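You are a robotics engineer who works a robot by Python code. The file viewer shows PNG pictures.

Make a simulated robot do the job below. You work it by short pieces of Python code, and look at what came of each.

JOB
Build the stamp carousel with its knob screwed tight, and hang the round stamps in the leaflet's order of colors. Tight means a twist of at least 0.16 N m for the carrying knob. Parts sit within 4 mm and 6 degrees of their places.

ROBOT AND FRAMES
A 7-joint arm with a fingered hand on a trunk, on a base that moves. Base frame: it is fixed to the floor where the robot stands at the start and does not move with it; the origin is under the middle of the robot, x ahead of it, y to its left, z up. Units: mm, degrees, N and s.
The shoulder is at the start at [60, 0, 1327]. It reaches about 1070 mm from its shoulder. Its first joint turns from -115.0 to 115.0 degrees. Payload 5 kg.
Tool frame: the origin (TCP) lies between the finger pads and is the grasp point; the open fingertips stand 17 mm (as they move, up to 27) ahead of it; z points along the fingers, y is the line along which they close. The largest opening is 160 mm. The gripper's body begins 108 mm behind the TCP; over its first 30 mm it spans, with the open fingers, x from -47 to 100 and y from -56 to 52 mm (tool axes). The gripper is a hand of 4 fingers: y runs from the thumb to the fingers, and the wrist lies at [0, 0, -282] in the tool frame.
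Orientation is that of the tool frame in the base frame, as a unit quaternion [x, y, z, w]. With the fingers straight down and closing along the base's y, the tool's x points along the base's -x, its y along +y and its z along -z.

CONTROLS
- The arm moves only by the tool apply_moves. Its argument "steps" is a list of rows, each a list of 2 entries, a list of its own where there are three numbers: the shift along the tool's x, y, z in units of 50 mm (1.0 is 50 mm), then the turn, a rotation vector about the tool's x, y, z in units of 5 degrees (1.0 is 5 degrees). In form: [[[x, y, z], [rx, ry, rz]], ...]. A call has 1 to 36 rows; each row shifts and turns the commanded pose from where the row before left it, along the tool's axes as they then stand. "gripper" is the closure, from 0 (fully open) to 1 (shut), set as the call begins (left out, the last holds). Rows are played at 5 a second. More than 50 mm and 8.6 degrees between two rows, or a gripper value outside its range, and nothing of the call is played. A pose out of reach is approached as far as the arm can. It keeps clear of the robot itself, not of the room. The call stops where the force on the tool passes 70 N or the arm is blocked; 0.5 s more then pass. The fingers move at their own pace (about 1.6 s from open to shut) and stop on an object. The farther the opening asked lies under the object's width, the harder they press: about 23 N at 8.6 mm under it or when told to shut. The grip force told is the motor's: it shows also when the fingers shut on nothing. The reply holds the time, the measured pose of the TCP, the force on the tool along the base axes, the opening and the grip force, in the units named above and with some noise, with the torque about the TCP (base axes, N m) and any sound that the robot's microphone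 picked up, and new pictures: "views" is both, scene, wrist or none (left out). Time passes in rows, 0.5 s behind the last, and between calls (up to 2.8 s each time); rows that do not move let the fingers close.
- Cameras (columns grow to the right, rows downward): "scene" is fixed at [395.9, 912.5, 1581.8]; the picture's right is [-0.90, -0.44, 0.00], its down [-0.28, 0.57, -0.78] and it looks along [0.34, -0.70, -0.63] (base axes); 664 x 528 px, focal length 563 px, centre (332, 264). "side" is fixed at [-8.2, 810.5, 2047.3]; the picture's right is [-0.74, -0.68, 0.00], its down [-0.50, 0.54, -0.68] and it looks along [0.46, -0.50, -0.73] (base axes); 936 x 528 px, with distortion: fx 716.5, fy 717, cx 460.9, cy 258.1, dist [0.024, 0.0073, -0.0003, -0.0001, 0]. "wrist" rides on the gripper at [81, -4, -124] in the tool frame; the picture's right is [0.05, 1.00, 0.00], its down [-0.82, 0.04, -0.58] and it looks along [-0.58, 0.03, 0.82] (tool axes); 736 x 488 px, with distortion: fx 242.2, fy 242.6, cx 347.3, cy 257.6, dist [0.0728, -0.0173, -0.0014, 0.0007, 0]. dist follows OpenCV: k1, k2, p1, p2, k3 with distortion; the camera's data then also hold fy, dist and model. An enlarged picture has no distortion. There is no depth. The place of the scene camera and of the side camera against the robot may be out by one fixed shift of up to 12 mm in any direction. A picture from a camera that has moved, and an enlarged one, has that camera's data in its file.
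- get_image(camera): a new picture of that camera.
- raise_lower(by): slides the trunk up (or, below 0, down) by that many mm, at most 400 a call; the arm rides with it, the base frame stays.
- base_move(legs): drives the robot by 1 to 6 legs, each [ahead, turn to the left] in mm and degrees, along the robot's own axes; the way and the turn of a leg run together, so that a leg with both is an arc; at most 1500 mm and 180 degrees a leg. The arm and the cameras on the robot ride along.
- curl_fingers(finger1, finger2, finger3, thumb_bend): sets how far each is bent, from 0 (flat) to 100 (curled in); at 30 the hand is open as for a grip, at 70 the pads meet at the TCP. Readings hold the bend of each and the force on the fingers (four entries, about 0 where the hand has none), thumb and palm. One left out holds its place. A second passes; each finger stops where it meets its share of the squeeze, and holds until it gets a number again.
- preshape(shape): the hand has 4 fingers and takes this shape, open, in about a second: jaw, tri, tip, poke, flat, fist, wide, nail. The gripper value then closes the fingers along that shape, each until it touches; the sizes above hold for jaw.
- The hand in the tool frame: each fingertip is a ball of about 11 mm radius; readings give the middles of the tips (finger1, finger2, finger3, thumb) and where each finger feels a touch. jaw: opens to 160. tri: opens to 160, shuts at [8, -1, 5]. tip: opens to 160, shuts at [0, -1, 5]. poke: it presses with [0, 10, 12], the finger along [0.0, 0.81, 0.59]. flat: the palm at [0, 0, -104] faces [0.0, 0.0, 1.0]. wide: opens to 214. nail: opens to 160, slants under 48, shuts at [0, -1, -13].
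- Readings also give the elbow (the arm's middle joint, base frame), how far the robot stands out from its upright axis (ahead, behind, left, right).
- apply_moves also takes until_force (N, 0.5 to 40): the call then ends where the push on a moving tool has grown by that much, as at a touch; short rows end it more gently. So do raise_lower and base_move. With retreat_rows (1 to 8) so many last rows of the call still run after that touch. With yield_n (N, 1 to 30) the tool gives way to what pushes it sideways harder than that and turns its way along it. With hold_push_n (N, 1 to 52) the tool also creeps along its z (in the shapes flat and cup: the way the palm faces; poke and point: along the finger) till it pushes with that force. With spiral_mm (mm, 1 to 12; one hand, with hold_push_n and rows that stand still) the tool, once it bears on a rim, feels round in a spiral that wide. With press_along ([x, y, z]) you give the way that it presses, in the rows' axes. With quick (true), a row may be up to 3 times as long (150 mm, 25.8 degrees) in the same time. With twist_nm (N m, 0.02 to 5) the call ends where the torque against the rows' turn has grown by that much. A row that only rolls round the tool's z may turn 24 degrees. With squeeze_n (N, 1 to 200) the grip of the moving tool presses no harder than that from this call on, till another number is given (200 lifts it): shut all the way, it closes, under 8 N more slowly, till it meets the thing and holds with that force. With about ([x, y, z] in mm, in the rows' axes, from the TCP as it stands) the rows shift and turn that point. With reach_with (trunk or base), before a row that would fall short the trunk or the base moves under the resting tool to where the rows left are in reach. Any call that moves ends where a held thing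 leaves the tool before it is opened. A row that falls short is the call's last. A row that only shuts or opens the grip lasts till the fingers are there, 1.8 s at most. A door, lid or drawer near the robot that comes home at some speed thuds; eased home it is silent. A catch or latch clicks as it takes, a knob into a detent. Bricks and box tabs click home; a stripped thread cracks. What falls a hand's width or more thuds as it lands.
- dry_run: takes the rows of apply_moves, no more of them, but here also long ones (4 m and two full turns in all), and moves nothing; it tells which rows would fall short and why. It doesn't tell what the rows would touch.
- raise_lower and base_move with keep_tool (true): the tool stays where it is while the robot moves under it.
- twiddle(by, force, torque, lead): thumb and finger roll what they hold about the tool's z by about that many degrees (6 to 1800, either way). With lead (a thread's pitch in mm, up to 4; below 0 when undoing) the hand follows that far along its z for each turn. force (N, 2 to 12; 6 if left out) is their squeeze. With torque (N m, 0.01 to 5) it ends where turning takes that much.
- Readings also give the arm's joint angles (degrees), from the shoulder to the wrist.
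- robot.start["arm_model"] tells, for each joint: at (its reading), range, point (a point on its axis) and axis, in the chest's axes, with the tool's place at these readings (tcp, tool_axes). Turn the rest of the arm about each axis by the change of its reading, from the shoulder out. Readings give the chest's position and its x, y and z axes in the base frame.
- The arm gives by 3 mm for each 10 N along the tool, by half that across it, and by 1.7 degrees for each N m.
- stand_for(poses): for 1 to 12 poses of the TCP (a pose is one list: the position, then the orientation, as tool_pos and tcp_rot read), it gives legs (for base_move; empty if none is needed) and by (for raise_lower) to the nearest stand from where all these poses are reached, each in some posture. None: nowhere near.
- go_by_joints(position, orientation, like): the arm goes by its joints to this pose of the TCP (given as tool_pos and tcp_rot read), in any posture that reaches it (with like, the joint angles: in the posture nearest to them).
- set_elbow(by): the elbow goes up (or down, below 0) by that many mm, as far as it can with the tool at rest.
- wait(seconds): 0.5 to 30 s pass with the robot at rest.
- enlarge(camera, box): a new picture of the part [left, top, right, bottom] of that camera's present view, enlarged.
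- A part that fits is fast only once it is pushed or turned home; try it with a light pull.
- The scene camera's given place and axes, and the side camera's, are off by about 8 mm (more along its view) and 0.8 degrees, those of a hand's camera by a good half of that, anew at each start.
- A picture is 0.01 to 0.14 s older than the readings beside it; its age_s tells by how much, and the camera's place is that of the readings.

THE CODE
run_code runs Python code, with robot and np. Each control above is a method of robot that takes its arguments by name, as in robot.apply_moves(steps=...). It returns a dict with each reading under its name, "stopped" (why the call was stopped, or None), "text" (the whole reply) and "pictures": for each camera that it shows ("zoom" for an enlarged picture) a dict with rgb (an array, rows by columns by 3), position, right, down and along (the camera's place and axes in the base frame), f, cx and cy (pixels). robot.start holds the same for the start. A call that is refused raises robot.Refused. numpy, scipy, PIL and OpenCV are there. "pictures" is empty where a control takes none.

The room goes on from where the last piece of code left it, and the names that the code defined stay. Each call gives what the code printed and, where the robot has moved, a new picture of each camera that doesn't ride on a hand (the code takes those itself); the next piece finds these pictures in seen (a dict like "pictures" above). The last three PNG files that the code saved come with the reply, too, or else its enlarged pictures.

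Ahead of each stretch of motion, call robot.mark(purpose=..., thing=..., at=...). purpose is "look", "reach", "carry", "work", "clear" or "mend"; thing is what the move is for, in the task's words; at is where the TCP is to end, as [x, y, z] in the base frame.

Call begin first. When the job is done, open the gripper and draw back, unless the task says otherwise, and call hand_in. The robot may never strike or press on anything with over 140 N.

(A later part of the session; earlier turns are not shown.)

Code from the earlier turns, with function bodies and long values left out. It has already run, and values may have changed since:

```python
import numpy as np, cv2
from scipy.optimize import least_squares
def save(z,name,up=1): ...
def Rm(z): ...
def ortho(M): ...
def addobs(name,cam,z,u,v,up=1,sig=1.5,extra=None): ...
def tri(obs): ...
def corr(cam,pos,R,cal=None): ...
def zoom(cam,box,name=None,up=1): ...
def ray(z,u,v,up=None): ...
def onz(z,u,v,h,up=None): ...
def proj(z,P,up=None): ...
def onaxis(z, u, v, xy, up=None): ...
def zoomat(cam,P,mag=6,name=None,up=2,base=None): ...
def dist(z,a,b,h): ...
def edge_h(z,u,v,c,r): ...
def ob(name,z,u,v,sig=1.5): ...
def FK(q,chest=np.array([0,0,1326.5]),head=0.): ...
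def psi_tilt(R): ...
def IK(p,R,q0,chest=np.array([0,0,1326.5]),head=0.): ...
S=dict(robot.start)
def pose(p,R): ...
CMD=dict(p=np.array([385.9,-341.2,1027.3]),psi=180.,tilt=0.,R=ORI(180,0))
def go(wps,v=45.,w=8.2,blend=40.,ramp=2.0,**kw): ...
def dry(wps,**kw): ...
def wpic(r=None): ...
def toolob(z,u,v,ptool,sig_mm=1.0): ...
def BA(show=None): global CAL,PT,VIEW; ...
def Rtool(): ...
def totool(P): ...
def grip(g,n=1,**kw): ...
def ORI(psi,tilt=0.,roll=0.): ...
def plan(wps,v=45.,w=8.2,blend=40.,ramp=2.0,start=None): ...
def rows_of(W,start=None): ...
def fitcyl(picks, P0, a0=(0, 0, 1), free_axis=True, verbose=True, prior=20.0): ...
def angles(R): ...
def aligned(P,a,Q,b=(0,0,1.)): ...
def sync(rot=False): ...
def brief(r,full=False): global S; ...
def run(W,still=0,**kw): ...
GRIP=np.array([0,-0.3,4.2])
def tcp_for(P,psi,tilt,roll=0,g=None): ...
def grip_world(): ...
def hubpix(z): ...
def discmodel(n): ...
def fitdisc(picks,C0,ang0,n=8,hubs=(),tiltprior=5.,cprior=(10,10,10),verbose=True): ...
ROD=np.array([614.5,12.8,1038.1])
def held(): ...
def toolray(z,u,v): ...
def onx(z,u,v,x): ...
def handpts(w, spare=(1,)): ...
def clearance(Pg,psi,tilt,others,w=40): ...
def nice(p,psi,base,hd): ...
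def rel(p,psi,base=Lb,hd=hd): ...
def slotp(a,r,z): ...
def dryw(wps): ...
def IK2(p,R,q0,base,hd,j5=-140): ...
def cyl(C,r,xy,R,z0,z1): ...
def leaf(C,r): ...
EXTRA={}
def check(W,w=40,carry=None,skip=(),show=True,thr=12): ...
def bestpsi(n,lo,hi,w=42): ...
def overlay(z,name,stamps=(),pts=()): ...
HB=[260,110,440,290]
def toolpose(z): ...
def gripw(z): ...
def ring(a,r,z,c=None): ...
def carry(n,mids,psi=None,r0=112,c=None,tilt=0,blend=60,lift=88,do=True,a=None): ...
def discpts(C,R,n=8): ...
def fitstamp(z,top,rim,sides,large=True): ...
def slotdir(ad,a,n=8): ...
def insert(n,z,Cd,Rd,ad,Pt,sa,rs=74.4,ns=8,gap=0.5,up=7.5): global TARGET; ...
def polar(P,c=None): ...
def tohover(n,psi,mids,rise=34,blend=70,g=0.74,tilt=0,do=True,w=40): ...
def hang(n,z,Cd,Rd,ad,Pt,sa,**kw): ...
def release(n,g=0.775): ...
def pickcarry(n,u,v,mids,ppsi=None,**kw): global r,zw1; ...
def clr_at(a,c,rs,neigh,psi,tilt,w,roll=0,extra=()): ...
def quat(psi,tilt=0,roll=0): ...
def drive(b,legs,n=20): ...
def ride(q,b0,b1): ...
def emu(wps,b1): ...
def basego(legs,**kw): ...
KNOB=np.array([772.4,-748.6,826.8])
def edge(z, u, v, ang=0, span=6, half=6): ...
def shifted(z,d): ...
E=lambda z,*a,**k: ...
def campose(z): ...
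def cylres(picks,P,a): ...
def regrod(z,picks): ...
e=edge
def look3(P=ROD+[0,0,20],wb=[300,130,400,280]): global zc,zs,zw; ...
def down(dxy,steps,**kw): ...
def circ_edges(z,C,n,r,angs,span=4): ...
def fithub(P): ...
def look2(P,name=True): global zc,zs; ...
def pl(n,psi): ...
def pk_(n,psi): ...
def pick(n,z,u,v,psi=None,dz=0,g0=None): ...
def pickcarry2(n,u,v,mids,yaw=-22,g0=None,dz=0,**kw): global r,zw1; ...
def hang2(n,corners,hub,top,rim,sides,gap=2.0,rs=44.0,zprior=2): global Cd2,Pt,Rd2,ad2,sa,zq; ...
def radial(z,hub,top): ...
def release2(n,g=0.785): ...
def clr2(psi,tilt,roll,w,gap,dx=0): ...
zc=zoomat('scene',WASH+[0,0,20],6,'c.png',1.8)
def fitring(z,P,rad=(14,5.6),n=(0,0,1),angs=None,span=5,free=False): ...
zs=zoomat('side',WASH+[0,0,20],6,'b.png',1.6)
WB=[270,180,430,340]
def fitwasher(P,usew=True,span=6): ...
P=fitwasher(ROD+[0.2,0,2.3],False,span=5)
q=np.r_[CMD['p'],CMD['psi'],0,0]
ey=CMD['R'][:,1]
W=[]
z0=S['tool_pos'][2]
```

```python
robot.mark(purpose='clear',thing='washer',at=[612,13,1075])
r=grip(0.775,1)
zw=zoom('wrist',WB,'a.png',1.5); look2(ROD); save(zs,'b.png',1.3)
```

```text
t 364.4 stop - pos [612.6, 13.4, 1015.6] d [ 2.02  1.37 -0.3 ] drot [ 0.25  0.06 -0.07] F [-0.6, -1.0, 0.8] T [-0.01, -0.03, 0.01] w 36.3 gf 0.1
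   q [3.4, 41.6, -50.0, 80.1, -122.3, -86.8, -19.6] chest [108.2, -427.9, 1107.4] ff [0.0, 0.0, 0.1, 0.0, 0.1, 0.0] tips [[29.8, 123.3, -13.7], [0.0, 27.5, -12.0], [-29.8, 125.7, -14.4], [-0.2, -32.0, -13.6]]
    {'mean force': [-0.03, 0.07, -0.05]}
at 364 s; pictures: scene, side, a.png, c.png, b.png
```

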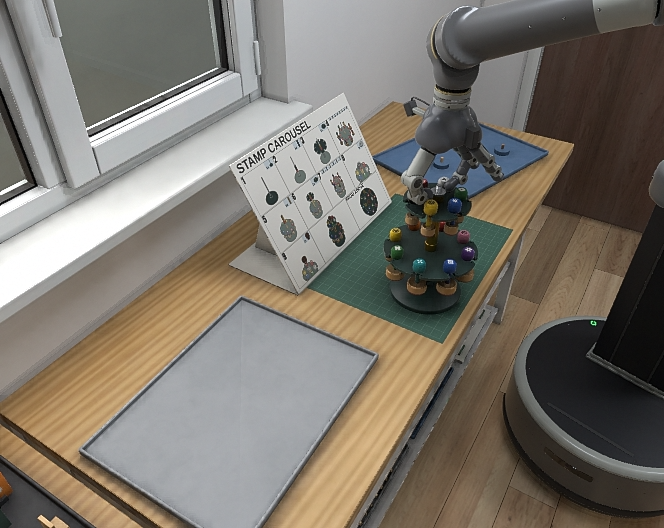

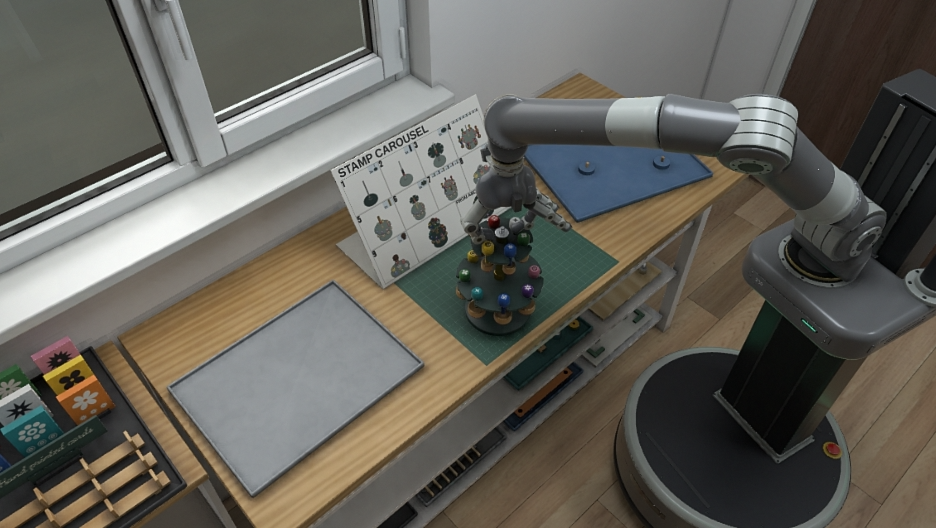

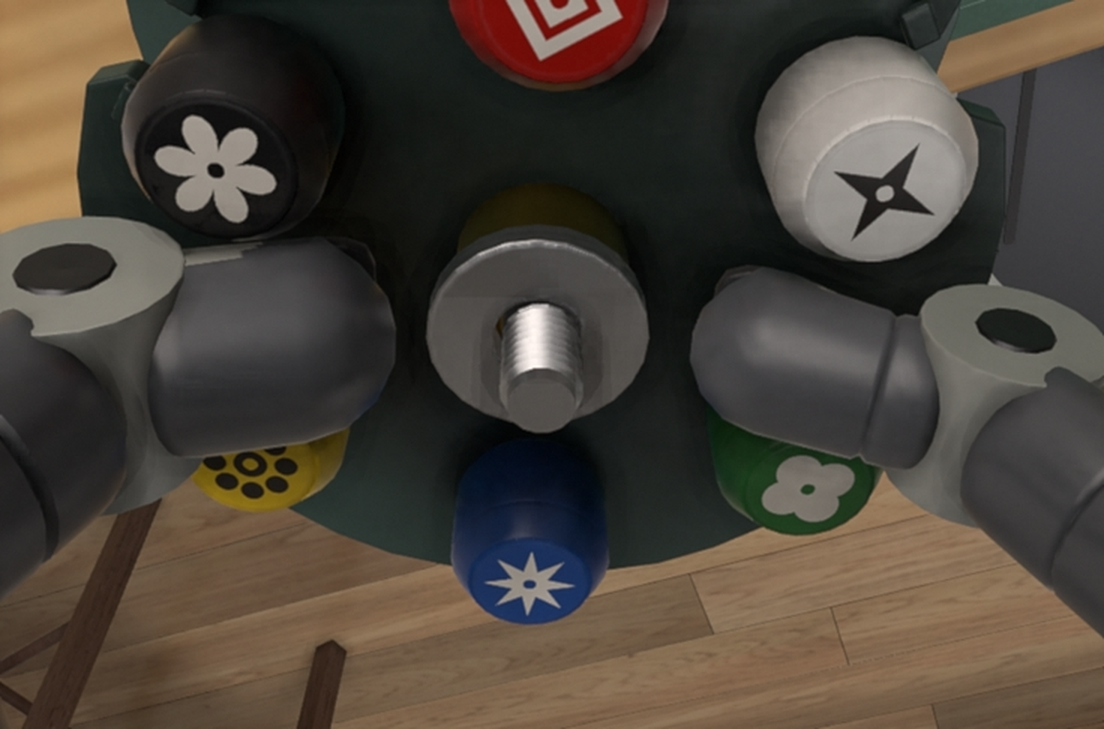

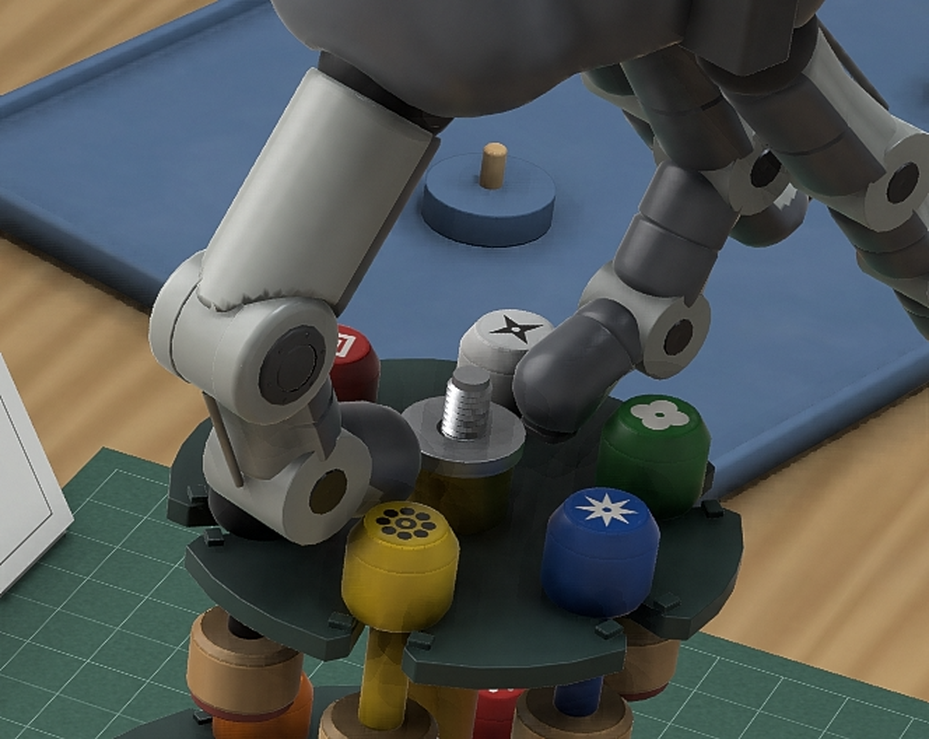

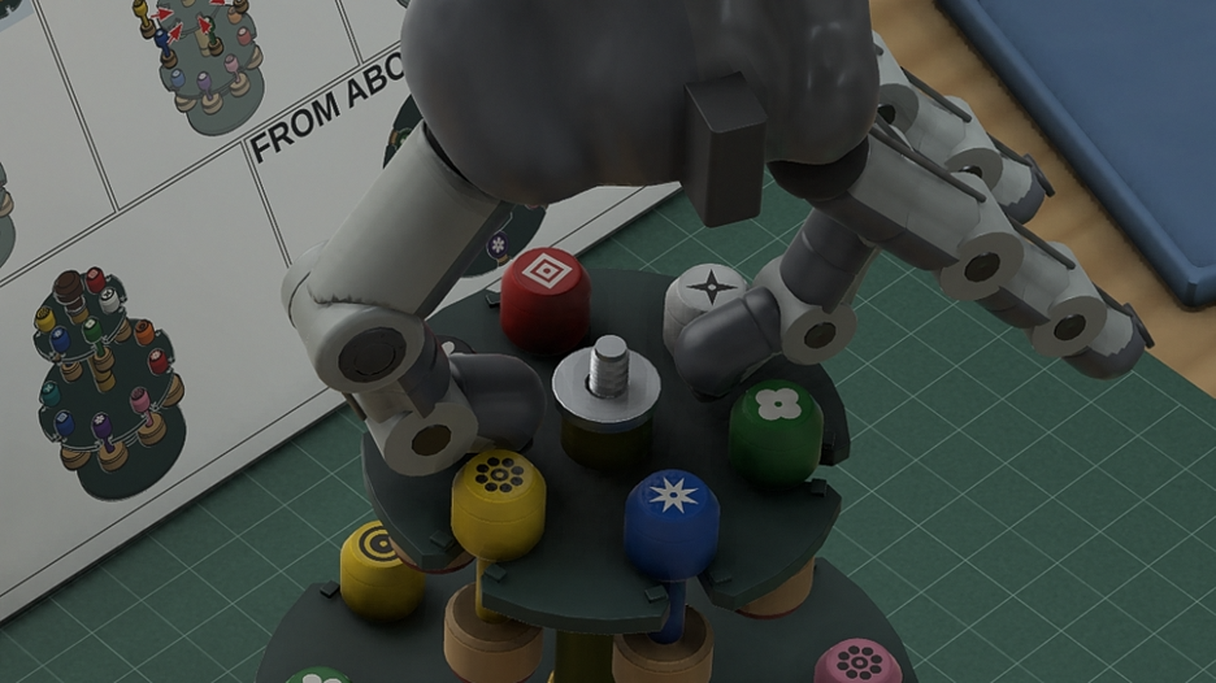

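```python
P=ROD+[0,0,-13]
for it in range(3):
    pk=[(zs,*q,'rim',13.85,0) for q in circ_edges(zs,P,[0,0,1],13.85,np.r_[np.arange(215,281,10),np.arange(345,411,10)],span=4)]+[(zc,*q,'rim',13.85,0) for q in circ_edges(zc,P,[0,0,1],13.85,np.r_[np.arange(195,256,10),np.arange(315,356,10)],span=4)]
    P,_=fitcyl(pk,P,free_axis=False,verbose=False)
print('washer top',P-ROD,np.round(cylres(pk,P,np.array([0,0,1.])),1))
r=go([list(CMD['p']+[0,0,42]),[616,-30,1078]],v=30,ramp=1.5,blend=12)
robot.mark(purpose='reach',thing='brown knob',at=[773,-748,817])
r=brief(robot.preshape(shape='tip'))
EXTRA.pop('knob',None)
H=tcp_for(KNOB+[1,1,20],325,0)
W=plan([[660,-330,1050,328],list(H+[0,0,40])+[325,0,0],list(H)],blend=[120,36]); check(W,w=160); print(robot.dry_run(steps=rows_of(W))['text'].split('\n')[0])
r=run(W,still=1,views='wrist',gripper=0.65)
zw1=zoom('wrist',HB,None,1.5); overlay(zw1,'a.png',pts=[KNOB]); look2(ROD)
```

```text
washer top [  0.29   0.46 -13.42] [ 0.2  0.1  0.   0.1 -0.  -0.1 -0.  -0.  -0.   0.  -0.   0.   0.1  0.2  0.1 -0.   0.   0.   0.   0.  -0.1 -0.1 -0.   0.1  0.   0.1]
t 365.9 stop - pos [619.0, -29.8, 1077.3] d [ 3.   0.2 -0.7] drot [ 0.36  0.03 -0.07] F [0.0, -0.8, 0.8] T [0.01, -0.01, 0.0] w 35.9 gf 0.1
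   q [4.7, 35.8, -52.2, 79.7, -123.6, -93.2, -18.8] chest [108.2, -428.0, 1107.4] ff [0.1, 0.0, 0.0, 0.1, 0.0, 0.0] tips [[30.0, 122.5, -12.9], [0.0, 27.5, -12.0], [-29.8, 125.7, -14.4], [-0.5, -30.6, -13.8]]
t 366.8 stop - pos [619.0, -29.6, 1077.0] d [ 3.   0.4 -1. ] drot [ 0.25  0.06 -0.07] F [-0.4, 0.4, -0.1] T [0.0, 0.03, 0.03] w 158.6 gf 0.1
   q [4.7, 35.9, -52.2, 79.6, -123.6, -93.3, -18.8] chest [108.3, -427.9, 1107.4] ff [0.0, 0.0, 0.0, 0.1, 0.0, 0.1] tips [[30.0, 122.5, -12.9], [-1.0, 87.4, 7.0], [-29.8, 125.7, -14.4], [0.0, -89.3, 4.9]]
20 rows; near: {}
every row is in reach
t 371.3 stop - pos [773.8, -745.8, 846.4] d [ 0.57  2.05 -4.6 ] drot [ 0.33 -0.1  -0.02] F [0.2, -0.5, -0.1] T [-0.01, 0.0, -0.02] w 55.8 gf 0.0
   q [87.0, 71.4, -44.8, 46.0, -109.7, -89.2, -74.6] chest [108.5, -428.2, 1107.4] ff [0.0, 0.0, 0.0, 0.0, 0.0, 0.0] tips [[29.9, 125.0, -14.8], [0.6, 39.2, 6.1], [-29.9, 124.5, -14.3], [0.9, -41.4, 4.0]]
at 371 s; pictures: scene, side, a.png, c.png
```

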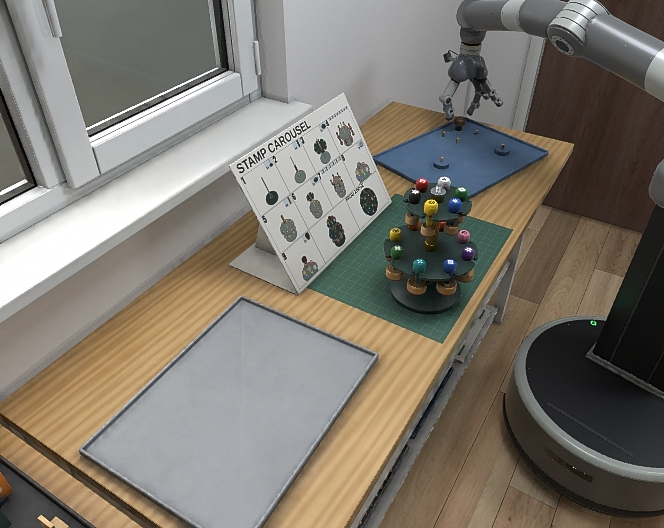

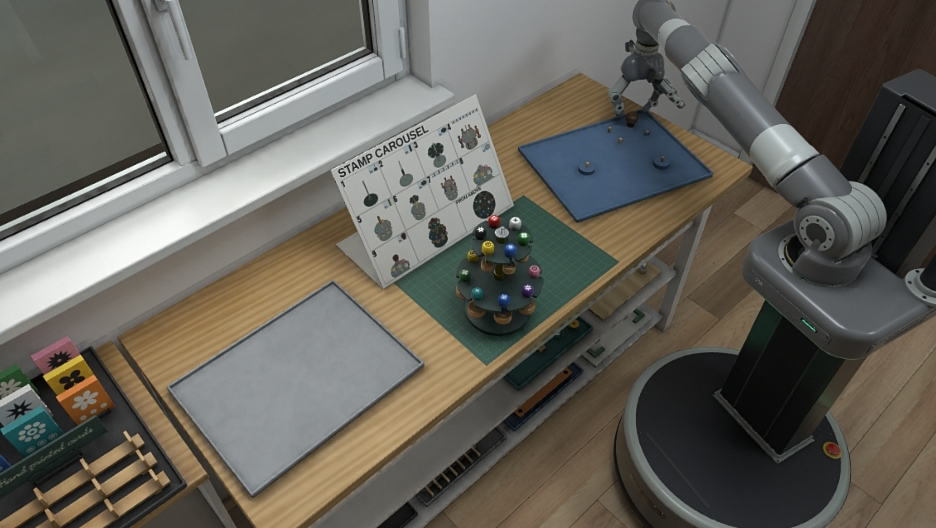

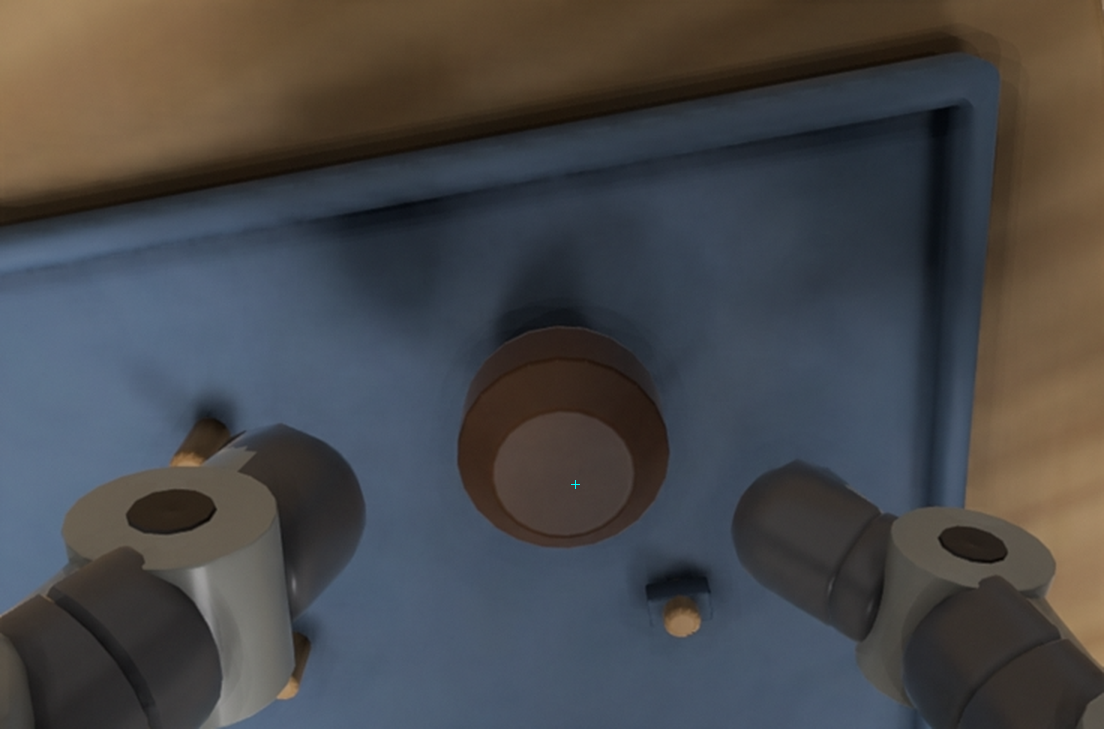

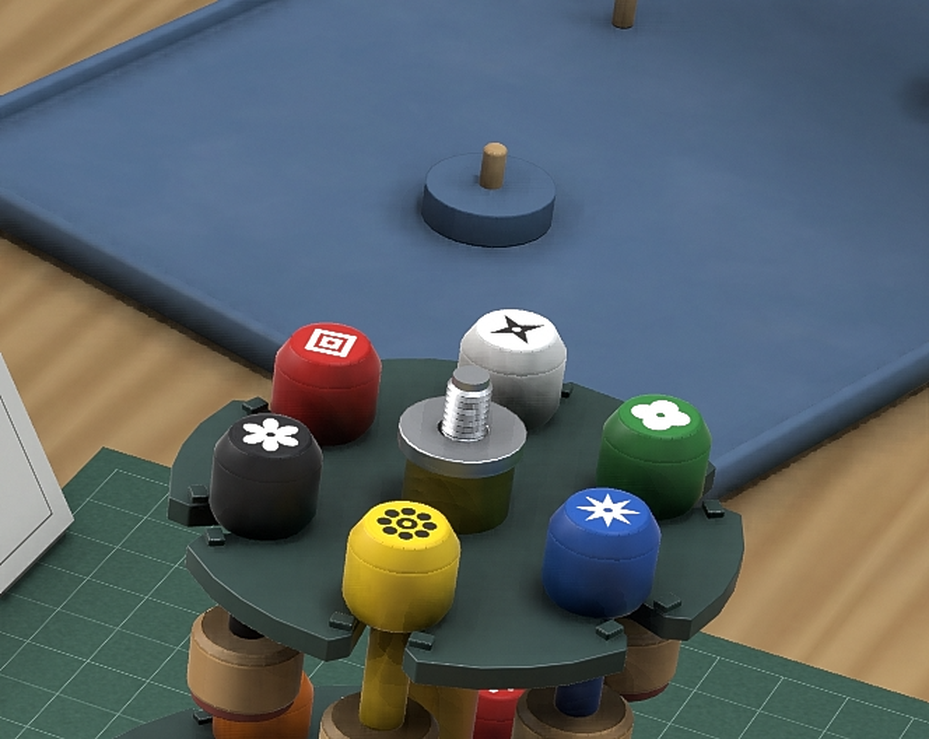

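```python
CMD['p']=np.array(S['tool_pos'])-[0.5,0.5,0.5]
P0=onz(zw1,563.5,474.5,826.8); print(P0,'top dia',np.linalg.norm(onz(zw1,494,473,826.8)-onz(zw1,633.5,476,826.8)),'head dia',np.linalg.norm(onz(zw1,457,452,819.8)-onz(zw1,669,456,819.8)))
g=gripw(zw1); print(g,grip_world())
zt=np.mean([g[2],grip_world()[2]]); P=onz(zw1,563.5,474.5,826.8+g[2]-zt); d=P-[0,0,13]-g; print(d)
T=CMD['p']+d+CMD['R']@GRIP-ORI(325,0,-2)@GRIP
r=go([list(T+[0,0,16])+[325,0,-2],list(T)],v=12,ramp=1,blend=6)
r=grip(1.0,1,squeeze_n=12)
zw2=zoom('wrist',[260,170,440,350],'a.png',1.5)
```

```text
[ 774.93 -747.88  826.8 ] top dia 22.68825828454718 head dia 35.670025745341476
[ 774.64 -745.45  842.23] [ 773.98 -745.53  842.2 ]
[  0.3   -2.43 -28.42]
t 372.5 stop - pos [775.5, -746.0, 819.2] d [1.82 2.61 1.71] drot [ 0.38  0.21 -0.03] F [0.5, -0.3, -0.1] T [0.0, 0.02, 0.02] w 55.8 gf 0.0
   q [86.6, 74.6, -45.5, 44.2, -110.3, -87.7, -73.7] chest [108.6, -428.1, 1107.4] ff [0.0, 0.0, 0.0, 0.0, 0.0, 0.1] tips [[29.9, 125.0, -14.8], [0.6, 39.2, 6.1], [-29.9, 124.5, -14.3], [0.9, -41.4, 4.0]]
t 374.2 stop - pos [775.3, -746.0, 819.3] d [1.62 2.61 1.81] drot [ 0.38  0.21 -0.03] F [-0.9, -0.1, 0.0] T [-0.02, -0.02, 0.03] w 31.5 gf 12.3
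   q [86.6, 74.5, -45.6, 44.3, -110.3, -87.7, -73.8] chest [108.5, -428.1, 1107.4] ff [0.0, 10.5, 0.0, 0.1, 10.6, 0.0] tips [[29.9, 114.2, -5.4], [-0.4, 26.4, 6.3], [-30.7, 112.4, -6.0], [0.0, -27.0, 3.9]]
    {'mean force': [0.12, -0.22, 0.02], 'touch': [None, [-1.1, 19.7, 6.2], None, [-1.5, -17.1, 3.7]]}
at 374 s; pictures: scene, side, a.png
```

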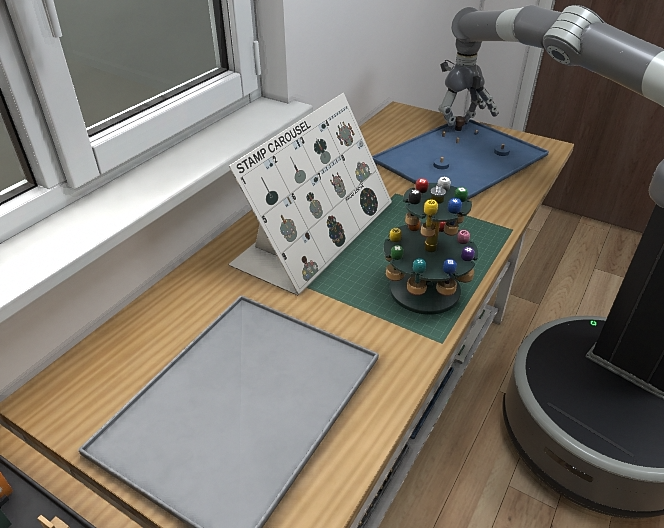

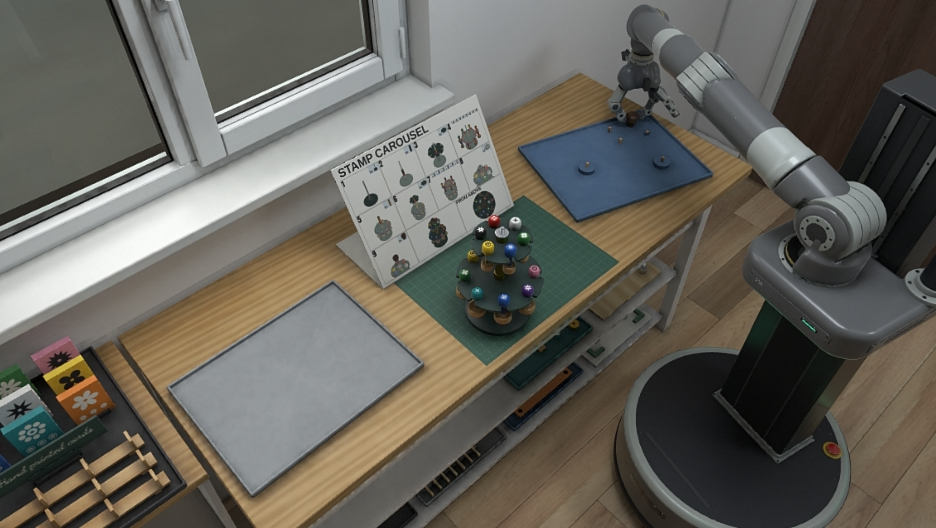

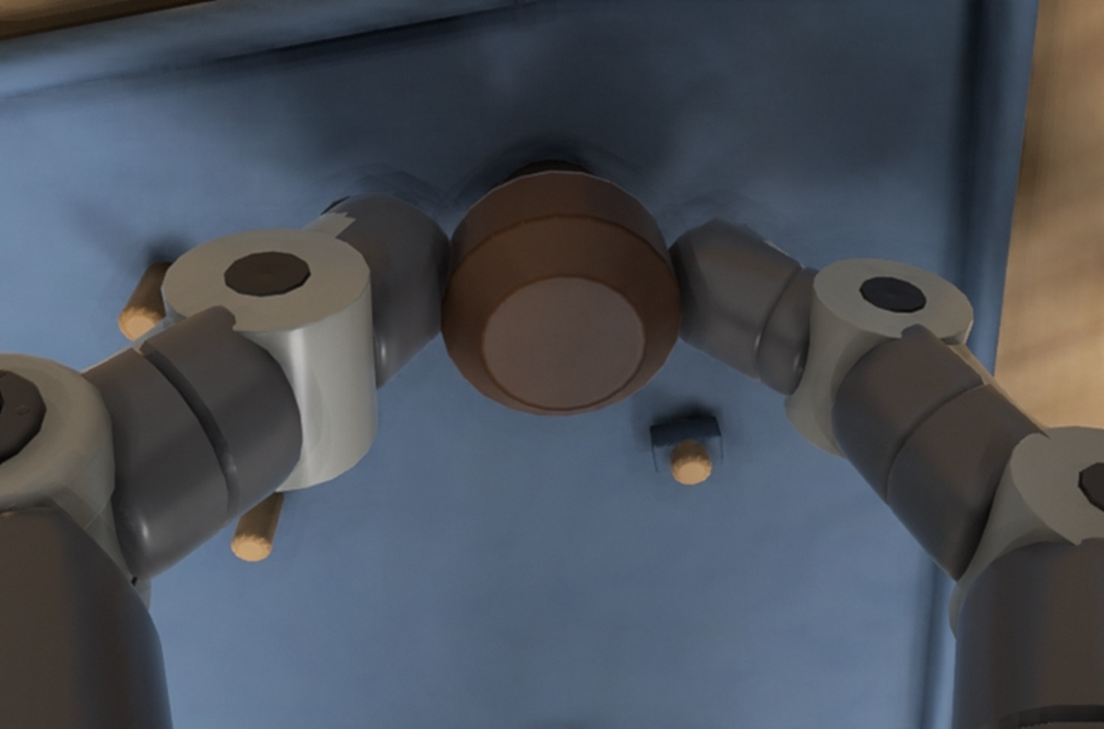

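```python
p,R=toolpose(zw2); P0=onz(zw2,563,345,p[2]+7.6); kT=R.T@(P0-p); print('knob top in tool',kT,'dia',np.linalg.norm(onz(zw2,482.5,343,p[2]+7.6)-onz(zw2,643.5,347,p[2]+7.6)))
Rn=ORI(325,0,-2); T=ROD+[0,0,41+7]-Rn@kT-[2.0,1.5,1.5]; print(T)
W=plan([list(CMD['p']+[0,0,62]),[680,-260,T[2]+22],list(T+[0,0,24]),list(T)],blend=[26,110,22],ramp=3.5)
check(W,w=32); print(robot.dry_run(steps=rows_of(W))['text'].split('\n')[0])
robot.mark(purpose='carry',thing='brown knob',at=[614.5,13,1068])
r=run(W,still=2,views='wrist')
look3(ROD+[0,0,15],[280,160,420,320])
```

```text
knob top in tool [-1.51  1.29 -7.56] dia 23.24288643974603
[ 614.33   11.27 1077.  ]
24 rows; near: {}
every row is in reach
t 379.5 stop - pos [616.9, 10.5, 1081.4] d [ 2.57 -0.77  4.4 ] drot [ 0.38  0.21 -0.03] F [-0.2, 0.2, -1.7] T [0.02, 0.01, 0.0] w 31.5 gf 11.9
   q [5.6, 40.4, -50.7, 71.4, -119.5, -100.1, -4.6] chest [108.4, -427.9, 1108.3] ff [0.0, 10.0, 0.0, 0.0, 10.2, 0.2] tips [[30.1, 97.5, 3.3], [-0.4, 26.4, 6.3], [-29.7, 93.9, 3.7], [0.0, -27.0, 3.9]]
    {'mean force': [0.64, -0.13, -0.29], 'touch': [None, [-1.5, 19.1, 5.6], None, [-0.6, -16.5, 3.7]]}
at 380 s; pictures: scene, side, a.png, b.png, c.png
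```

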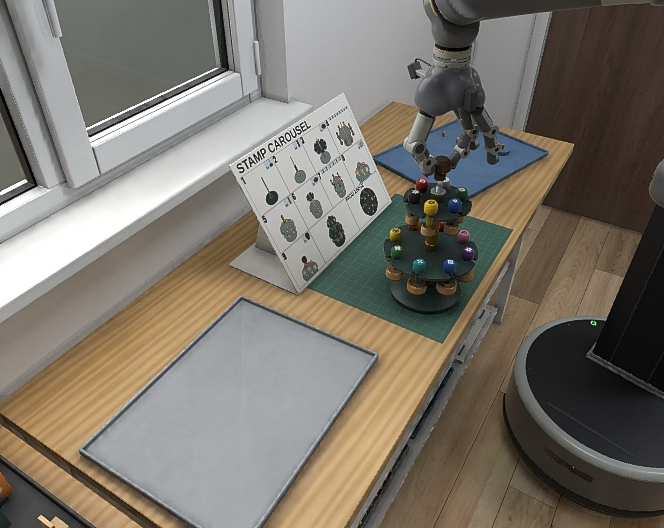

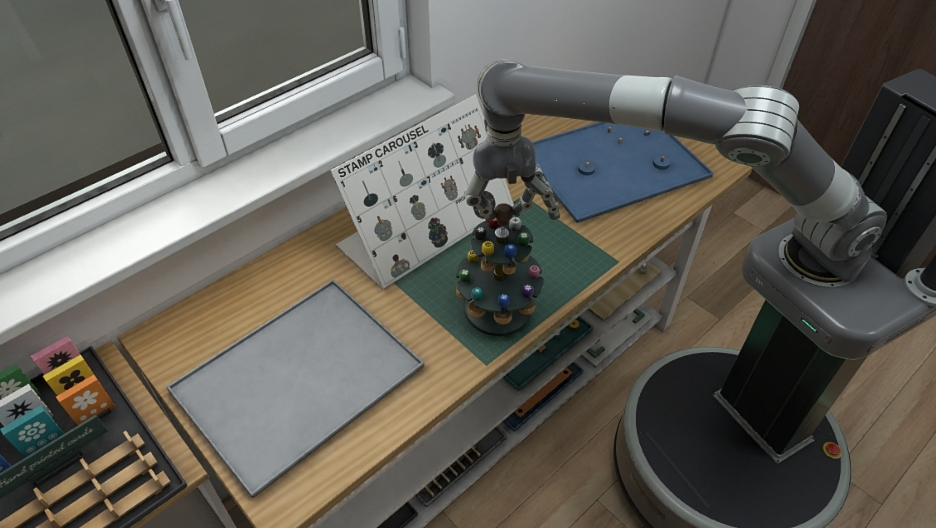

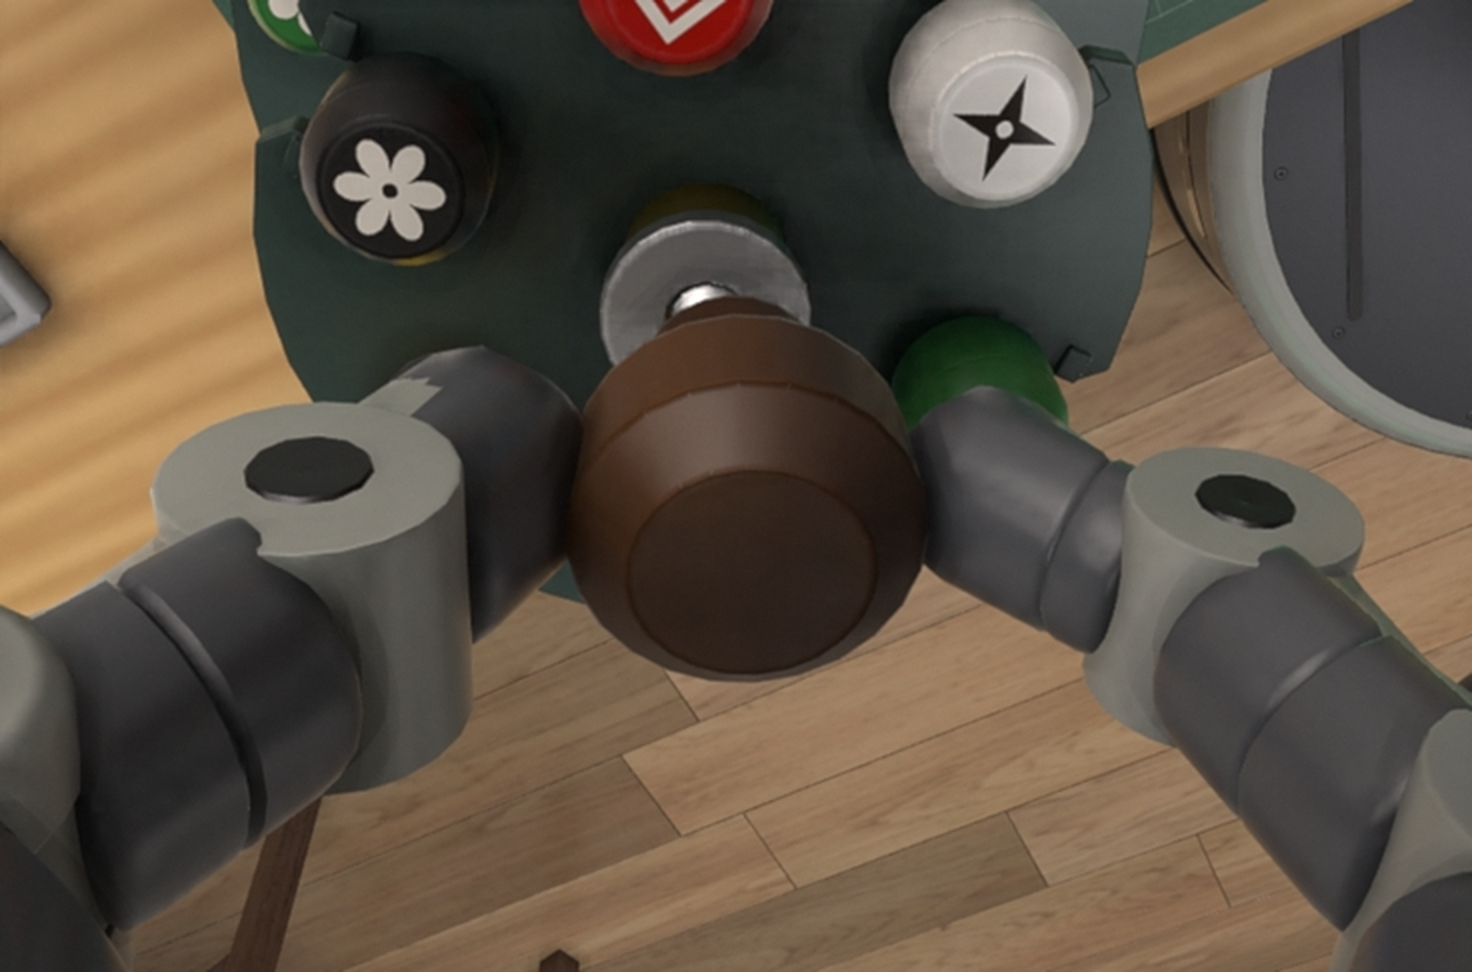

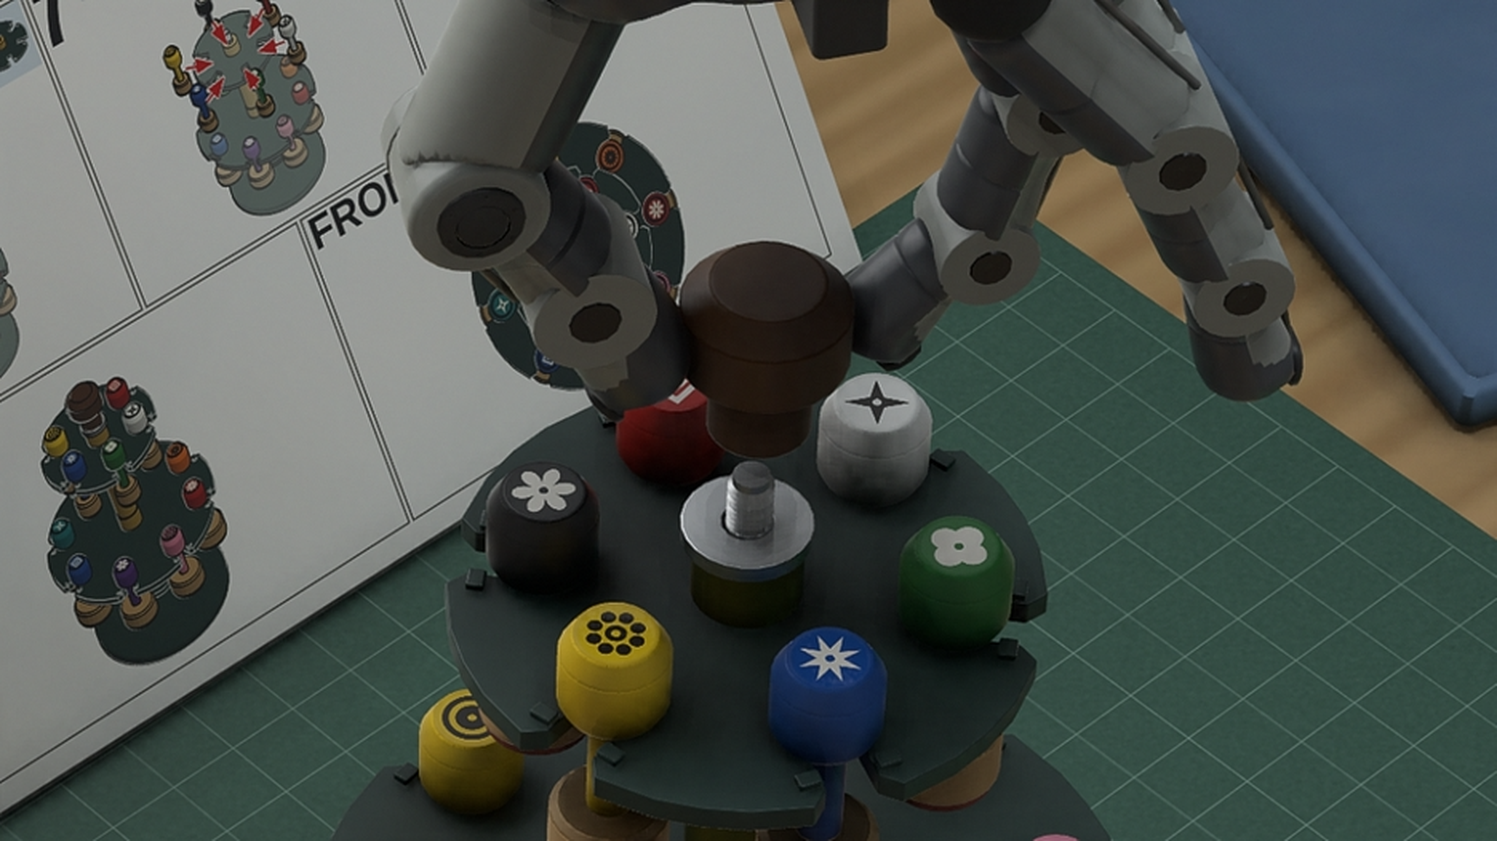

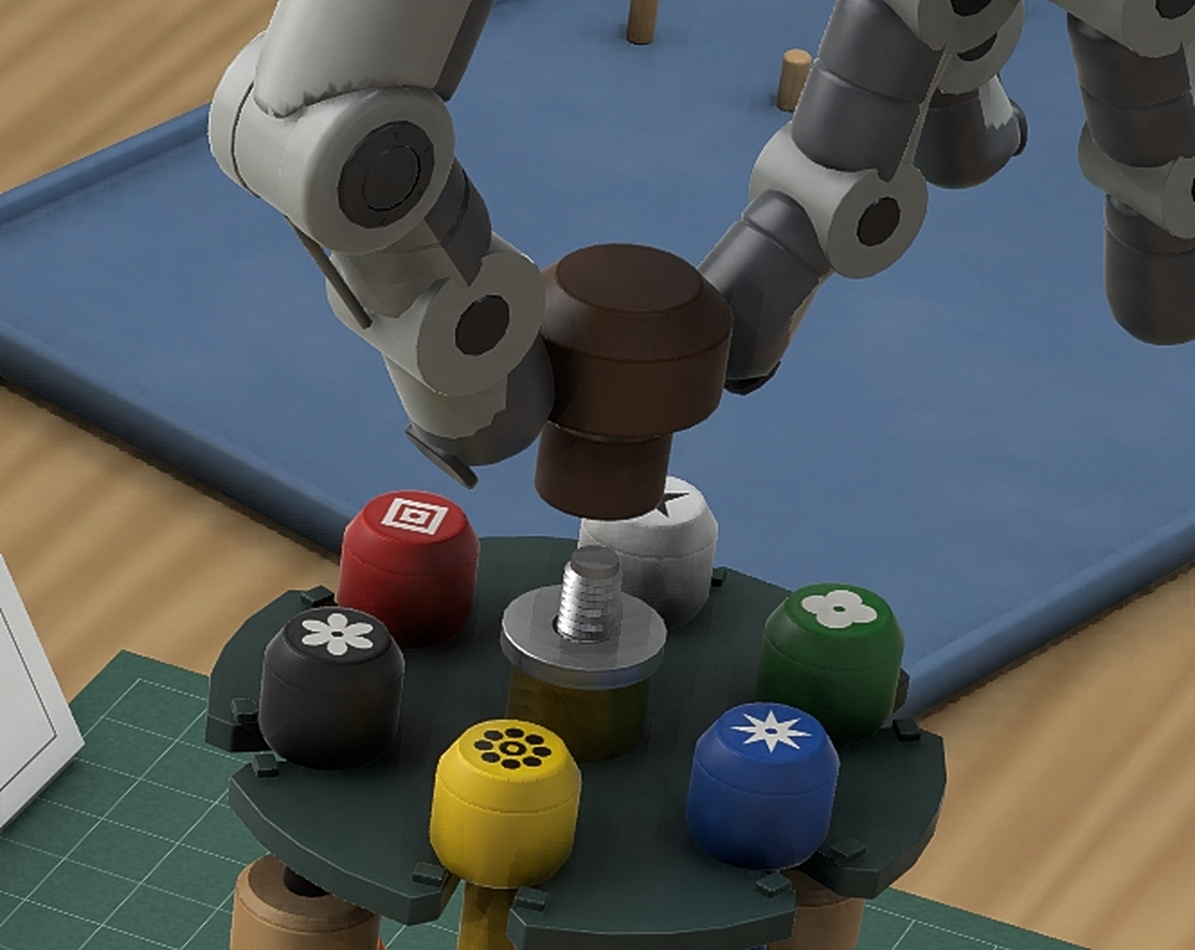

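```python
def fitknob(B,a,usew=True,first=5):
    for it in range(3):
        sp=first if it==0 else 3; pk=[]; Tp=B+a*41
        for z,b in((zc,104),(zs,128)):
            pk+=[(z,*q,'rim',11,0.2) for q in circ_edges(z,B,a,11,np.arange(b-80,b+81,20),span=sp)]
            pk+=[(z,*q,'rim',11.4,41) for q in circ_edges(z,Tp,a,11.4,np.arange(0,360,30),span=sp)]
        if usew:
            pk+=[(zw,*q,'rim',11.4,41) for q in circ_edges(zw,Tp,a,11.4,np.arange(0,360,30),span=sp+3)]
            pk+=[(zw,*q,'rim',17.9,21.3) for q in circ_edges(zw,B+a*21.3,a,17.9,np.arange(325-45,325+46,15),span=sp+3)]
        B,a=fitcyl(pk,B,a0=a,verbose=False)
    print('stem end - ROD',B-ROD,'lean',np.degrees(a[:2]),'res',np.round(cylres(pk,B,a),1)); return B,a
B,a=fitcyl([(*E(zc,535,470),'side',11,0),(*E(zc,668,470),'side',11,0),(*E(zc,602,519,90,half=2),'rim',11,.2),(zc,628.5,278,'ctr',0,41),(*E(zs,706,420),'side',11,0),(*E(zs,811,418),'side',11,0),(*E(zs,758,458,90,half=2),'rim',11,.2),(zs,768,281,'ctr',0,41)],ROD+[0,0,10]); print(B-ROD)
B,a=fitknob(B,a,False)
Wc=ROD+[0.29,0.46,-13.4]
def f(x):
    zw['dpos']=x; return np.r_[cylres([(zw,*q,'rim',13.9,0) for q in wq],Wc,np.array([0,0,1.])),cylres([(zw,752,575,'ctr',0,0)],B+a*41,a)*0.1,x*0.02]
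wq=[e(zw,600,315,half=2),e(zw,810,305,half=2),e(zw,703,222,90,half=2,span=4),e(zw,627,251,45,half=2,span=4),e(zw,780,246,135,half=2,span=4)]
s=least_squares(f,np.zeros(3)); zw['dpos']=s.x; print(s.x,s.fun)
B2,a2=fitknob(B,a,True)
```

```text
P [ 616.61    8.87 1048.56] lean deg [-0.7   0.35] sd [0.15 0.25 0.21] [0.27 0.42] res [-0.2  -0.09 -0.5   0.17 -0.34 -0.15 -0.31  0.19 -0.2   0.01]
[ 2.11 -3.93 10.46]
stem end - ROD [ 2.31 -4.36 10.69] lean [-1.08  1.34] res [-0.2 -0.2 -0.2 -0.2 -0.2 -0.2 -0.1 -0.1  0.5  0.4  0.3  0.5  0.1  0.   0.1  0.3  0.3 -0.2 -0.3 -0.3 -0.2  0.1  0.1  0.1  0.2  0.5 -0.2 -0.2 -0.3
 -0.3  0.3  0.3  0.4 -0.1 -0.2  0.1  0.3  0.5  0.3  0.6  0.2  0.1]
[-0.34 -2.91 -1.59] [ 0.    0.06  0.02  0.02 -0.07  0.05 -0.1  -0.01 -0.06 -0.03]
stem end - ROD [ 2.44 -4.68 10.36] lean [-0.8  1.2] res [-0.3 -0.3 -0.3 -0.3 -0.3 -0.2 -0.2 -0.1  0.5  0.3  0.4  0.4  0.   0.   0.2  0.5  0.5 -0.1 -0.2 -0.3 -0.2  0.2  0.2  0.2  0.2  0.5 -0.2 -0.2 -0.3
 -0.5  0.2  0.3  0.4  0.   0.   0.2  0.5  0.5  0.2  0.5  0.1  0.   0.3  0.5  0.5  0.5  0.4  0.3  0.4  0.6  0.4  0.4  0.3  0.3 -0.   0.1  0.3  0.2
  0.2  0.2  0. ]
at 380 s; pictures: none, as the robot has not moved
```

```python
print(CMD)
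print(B,a,B2,a2,ROD)
look3(ROD+np.array([0,0,15]),[280,160,420,320])
```

```text
{'p': array([ 614.33,   11.27, 1077.  ]), 'psi': np.float64(325.0), 'tilt': np.float64(0.0), 'R': array([[ 0.82, -0.57, -0.02],
       [-0.57, -0.82, -0.03],
       [ 0.  ,  0.03, -1.  ]]), 'roll': np.float64(-2.0)}
[ 616.81    8.44 1048.79] [-0.02  0.02  1.  ] [ 616.94    8.12 1048.46] [-0.01  0.02  1.  ] [ 614.5   12.8 1038.1]
at 380 s; pictures: a.png, b.png, c.png
```

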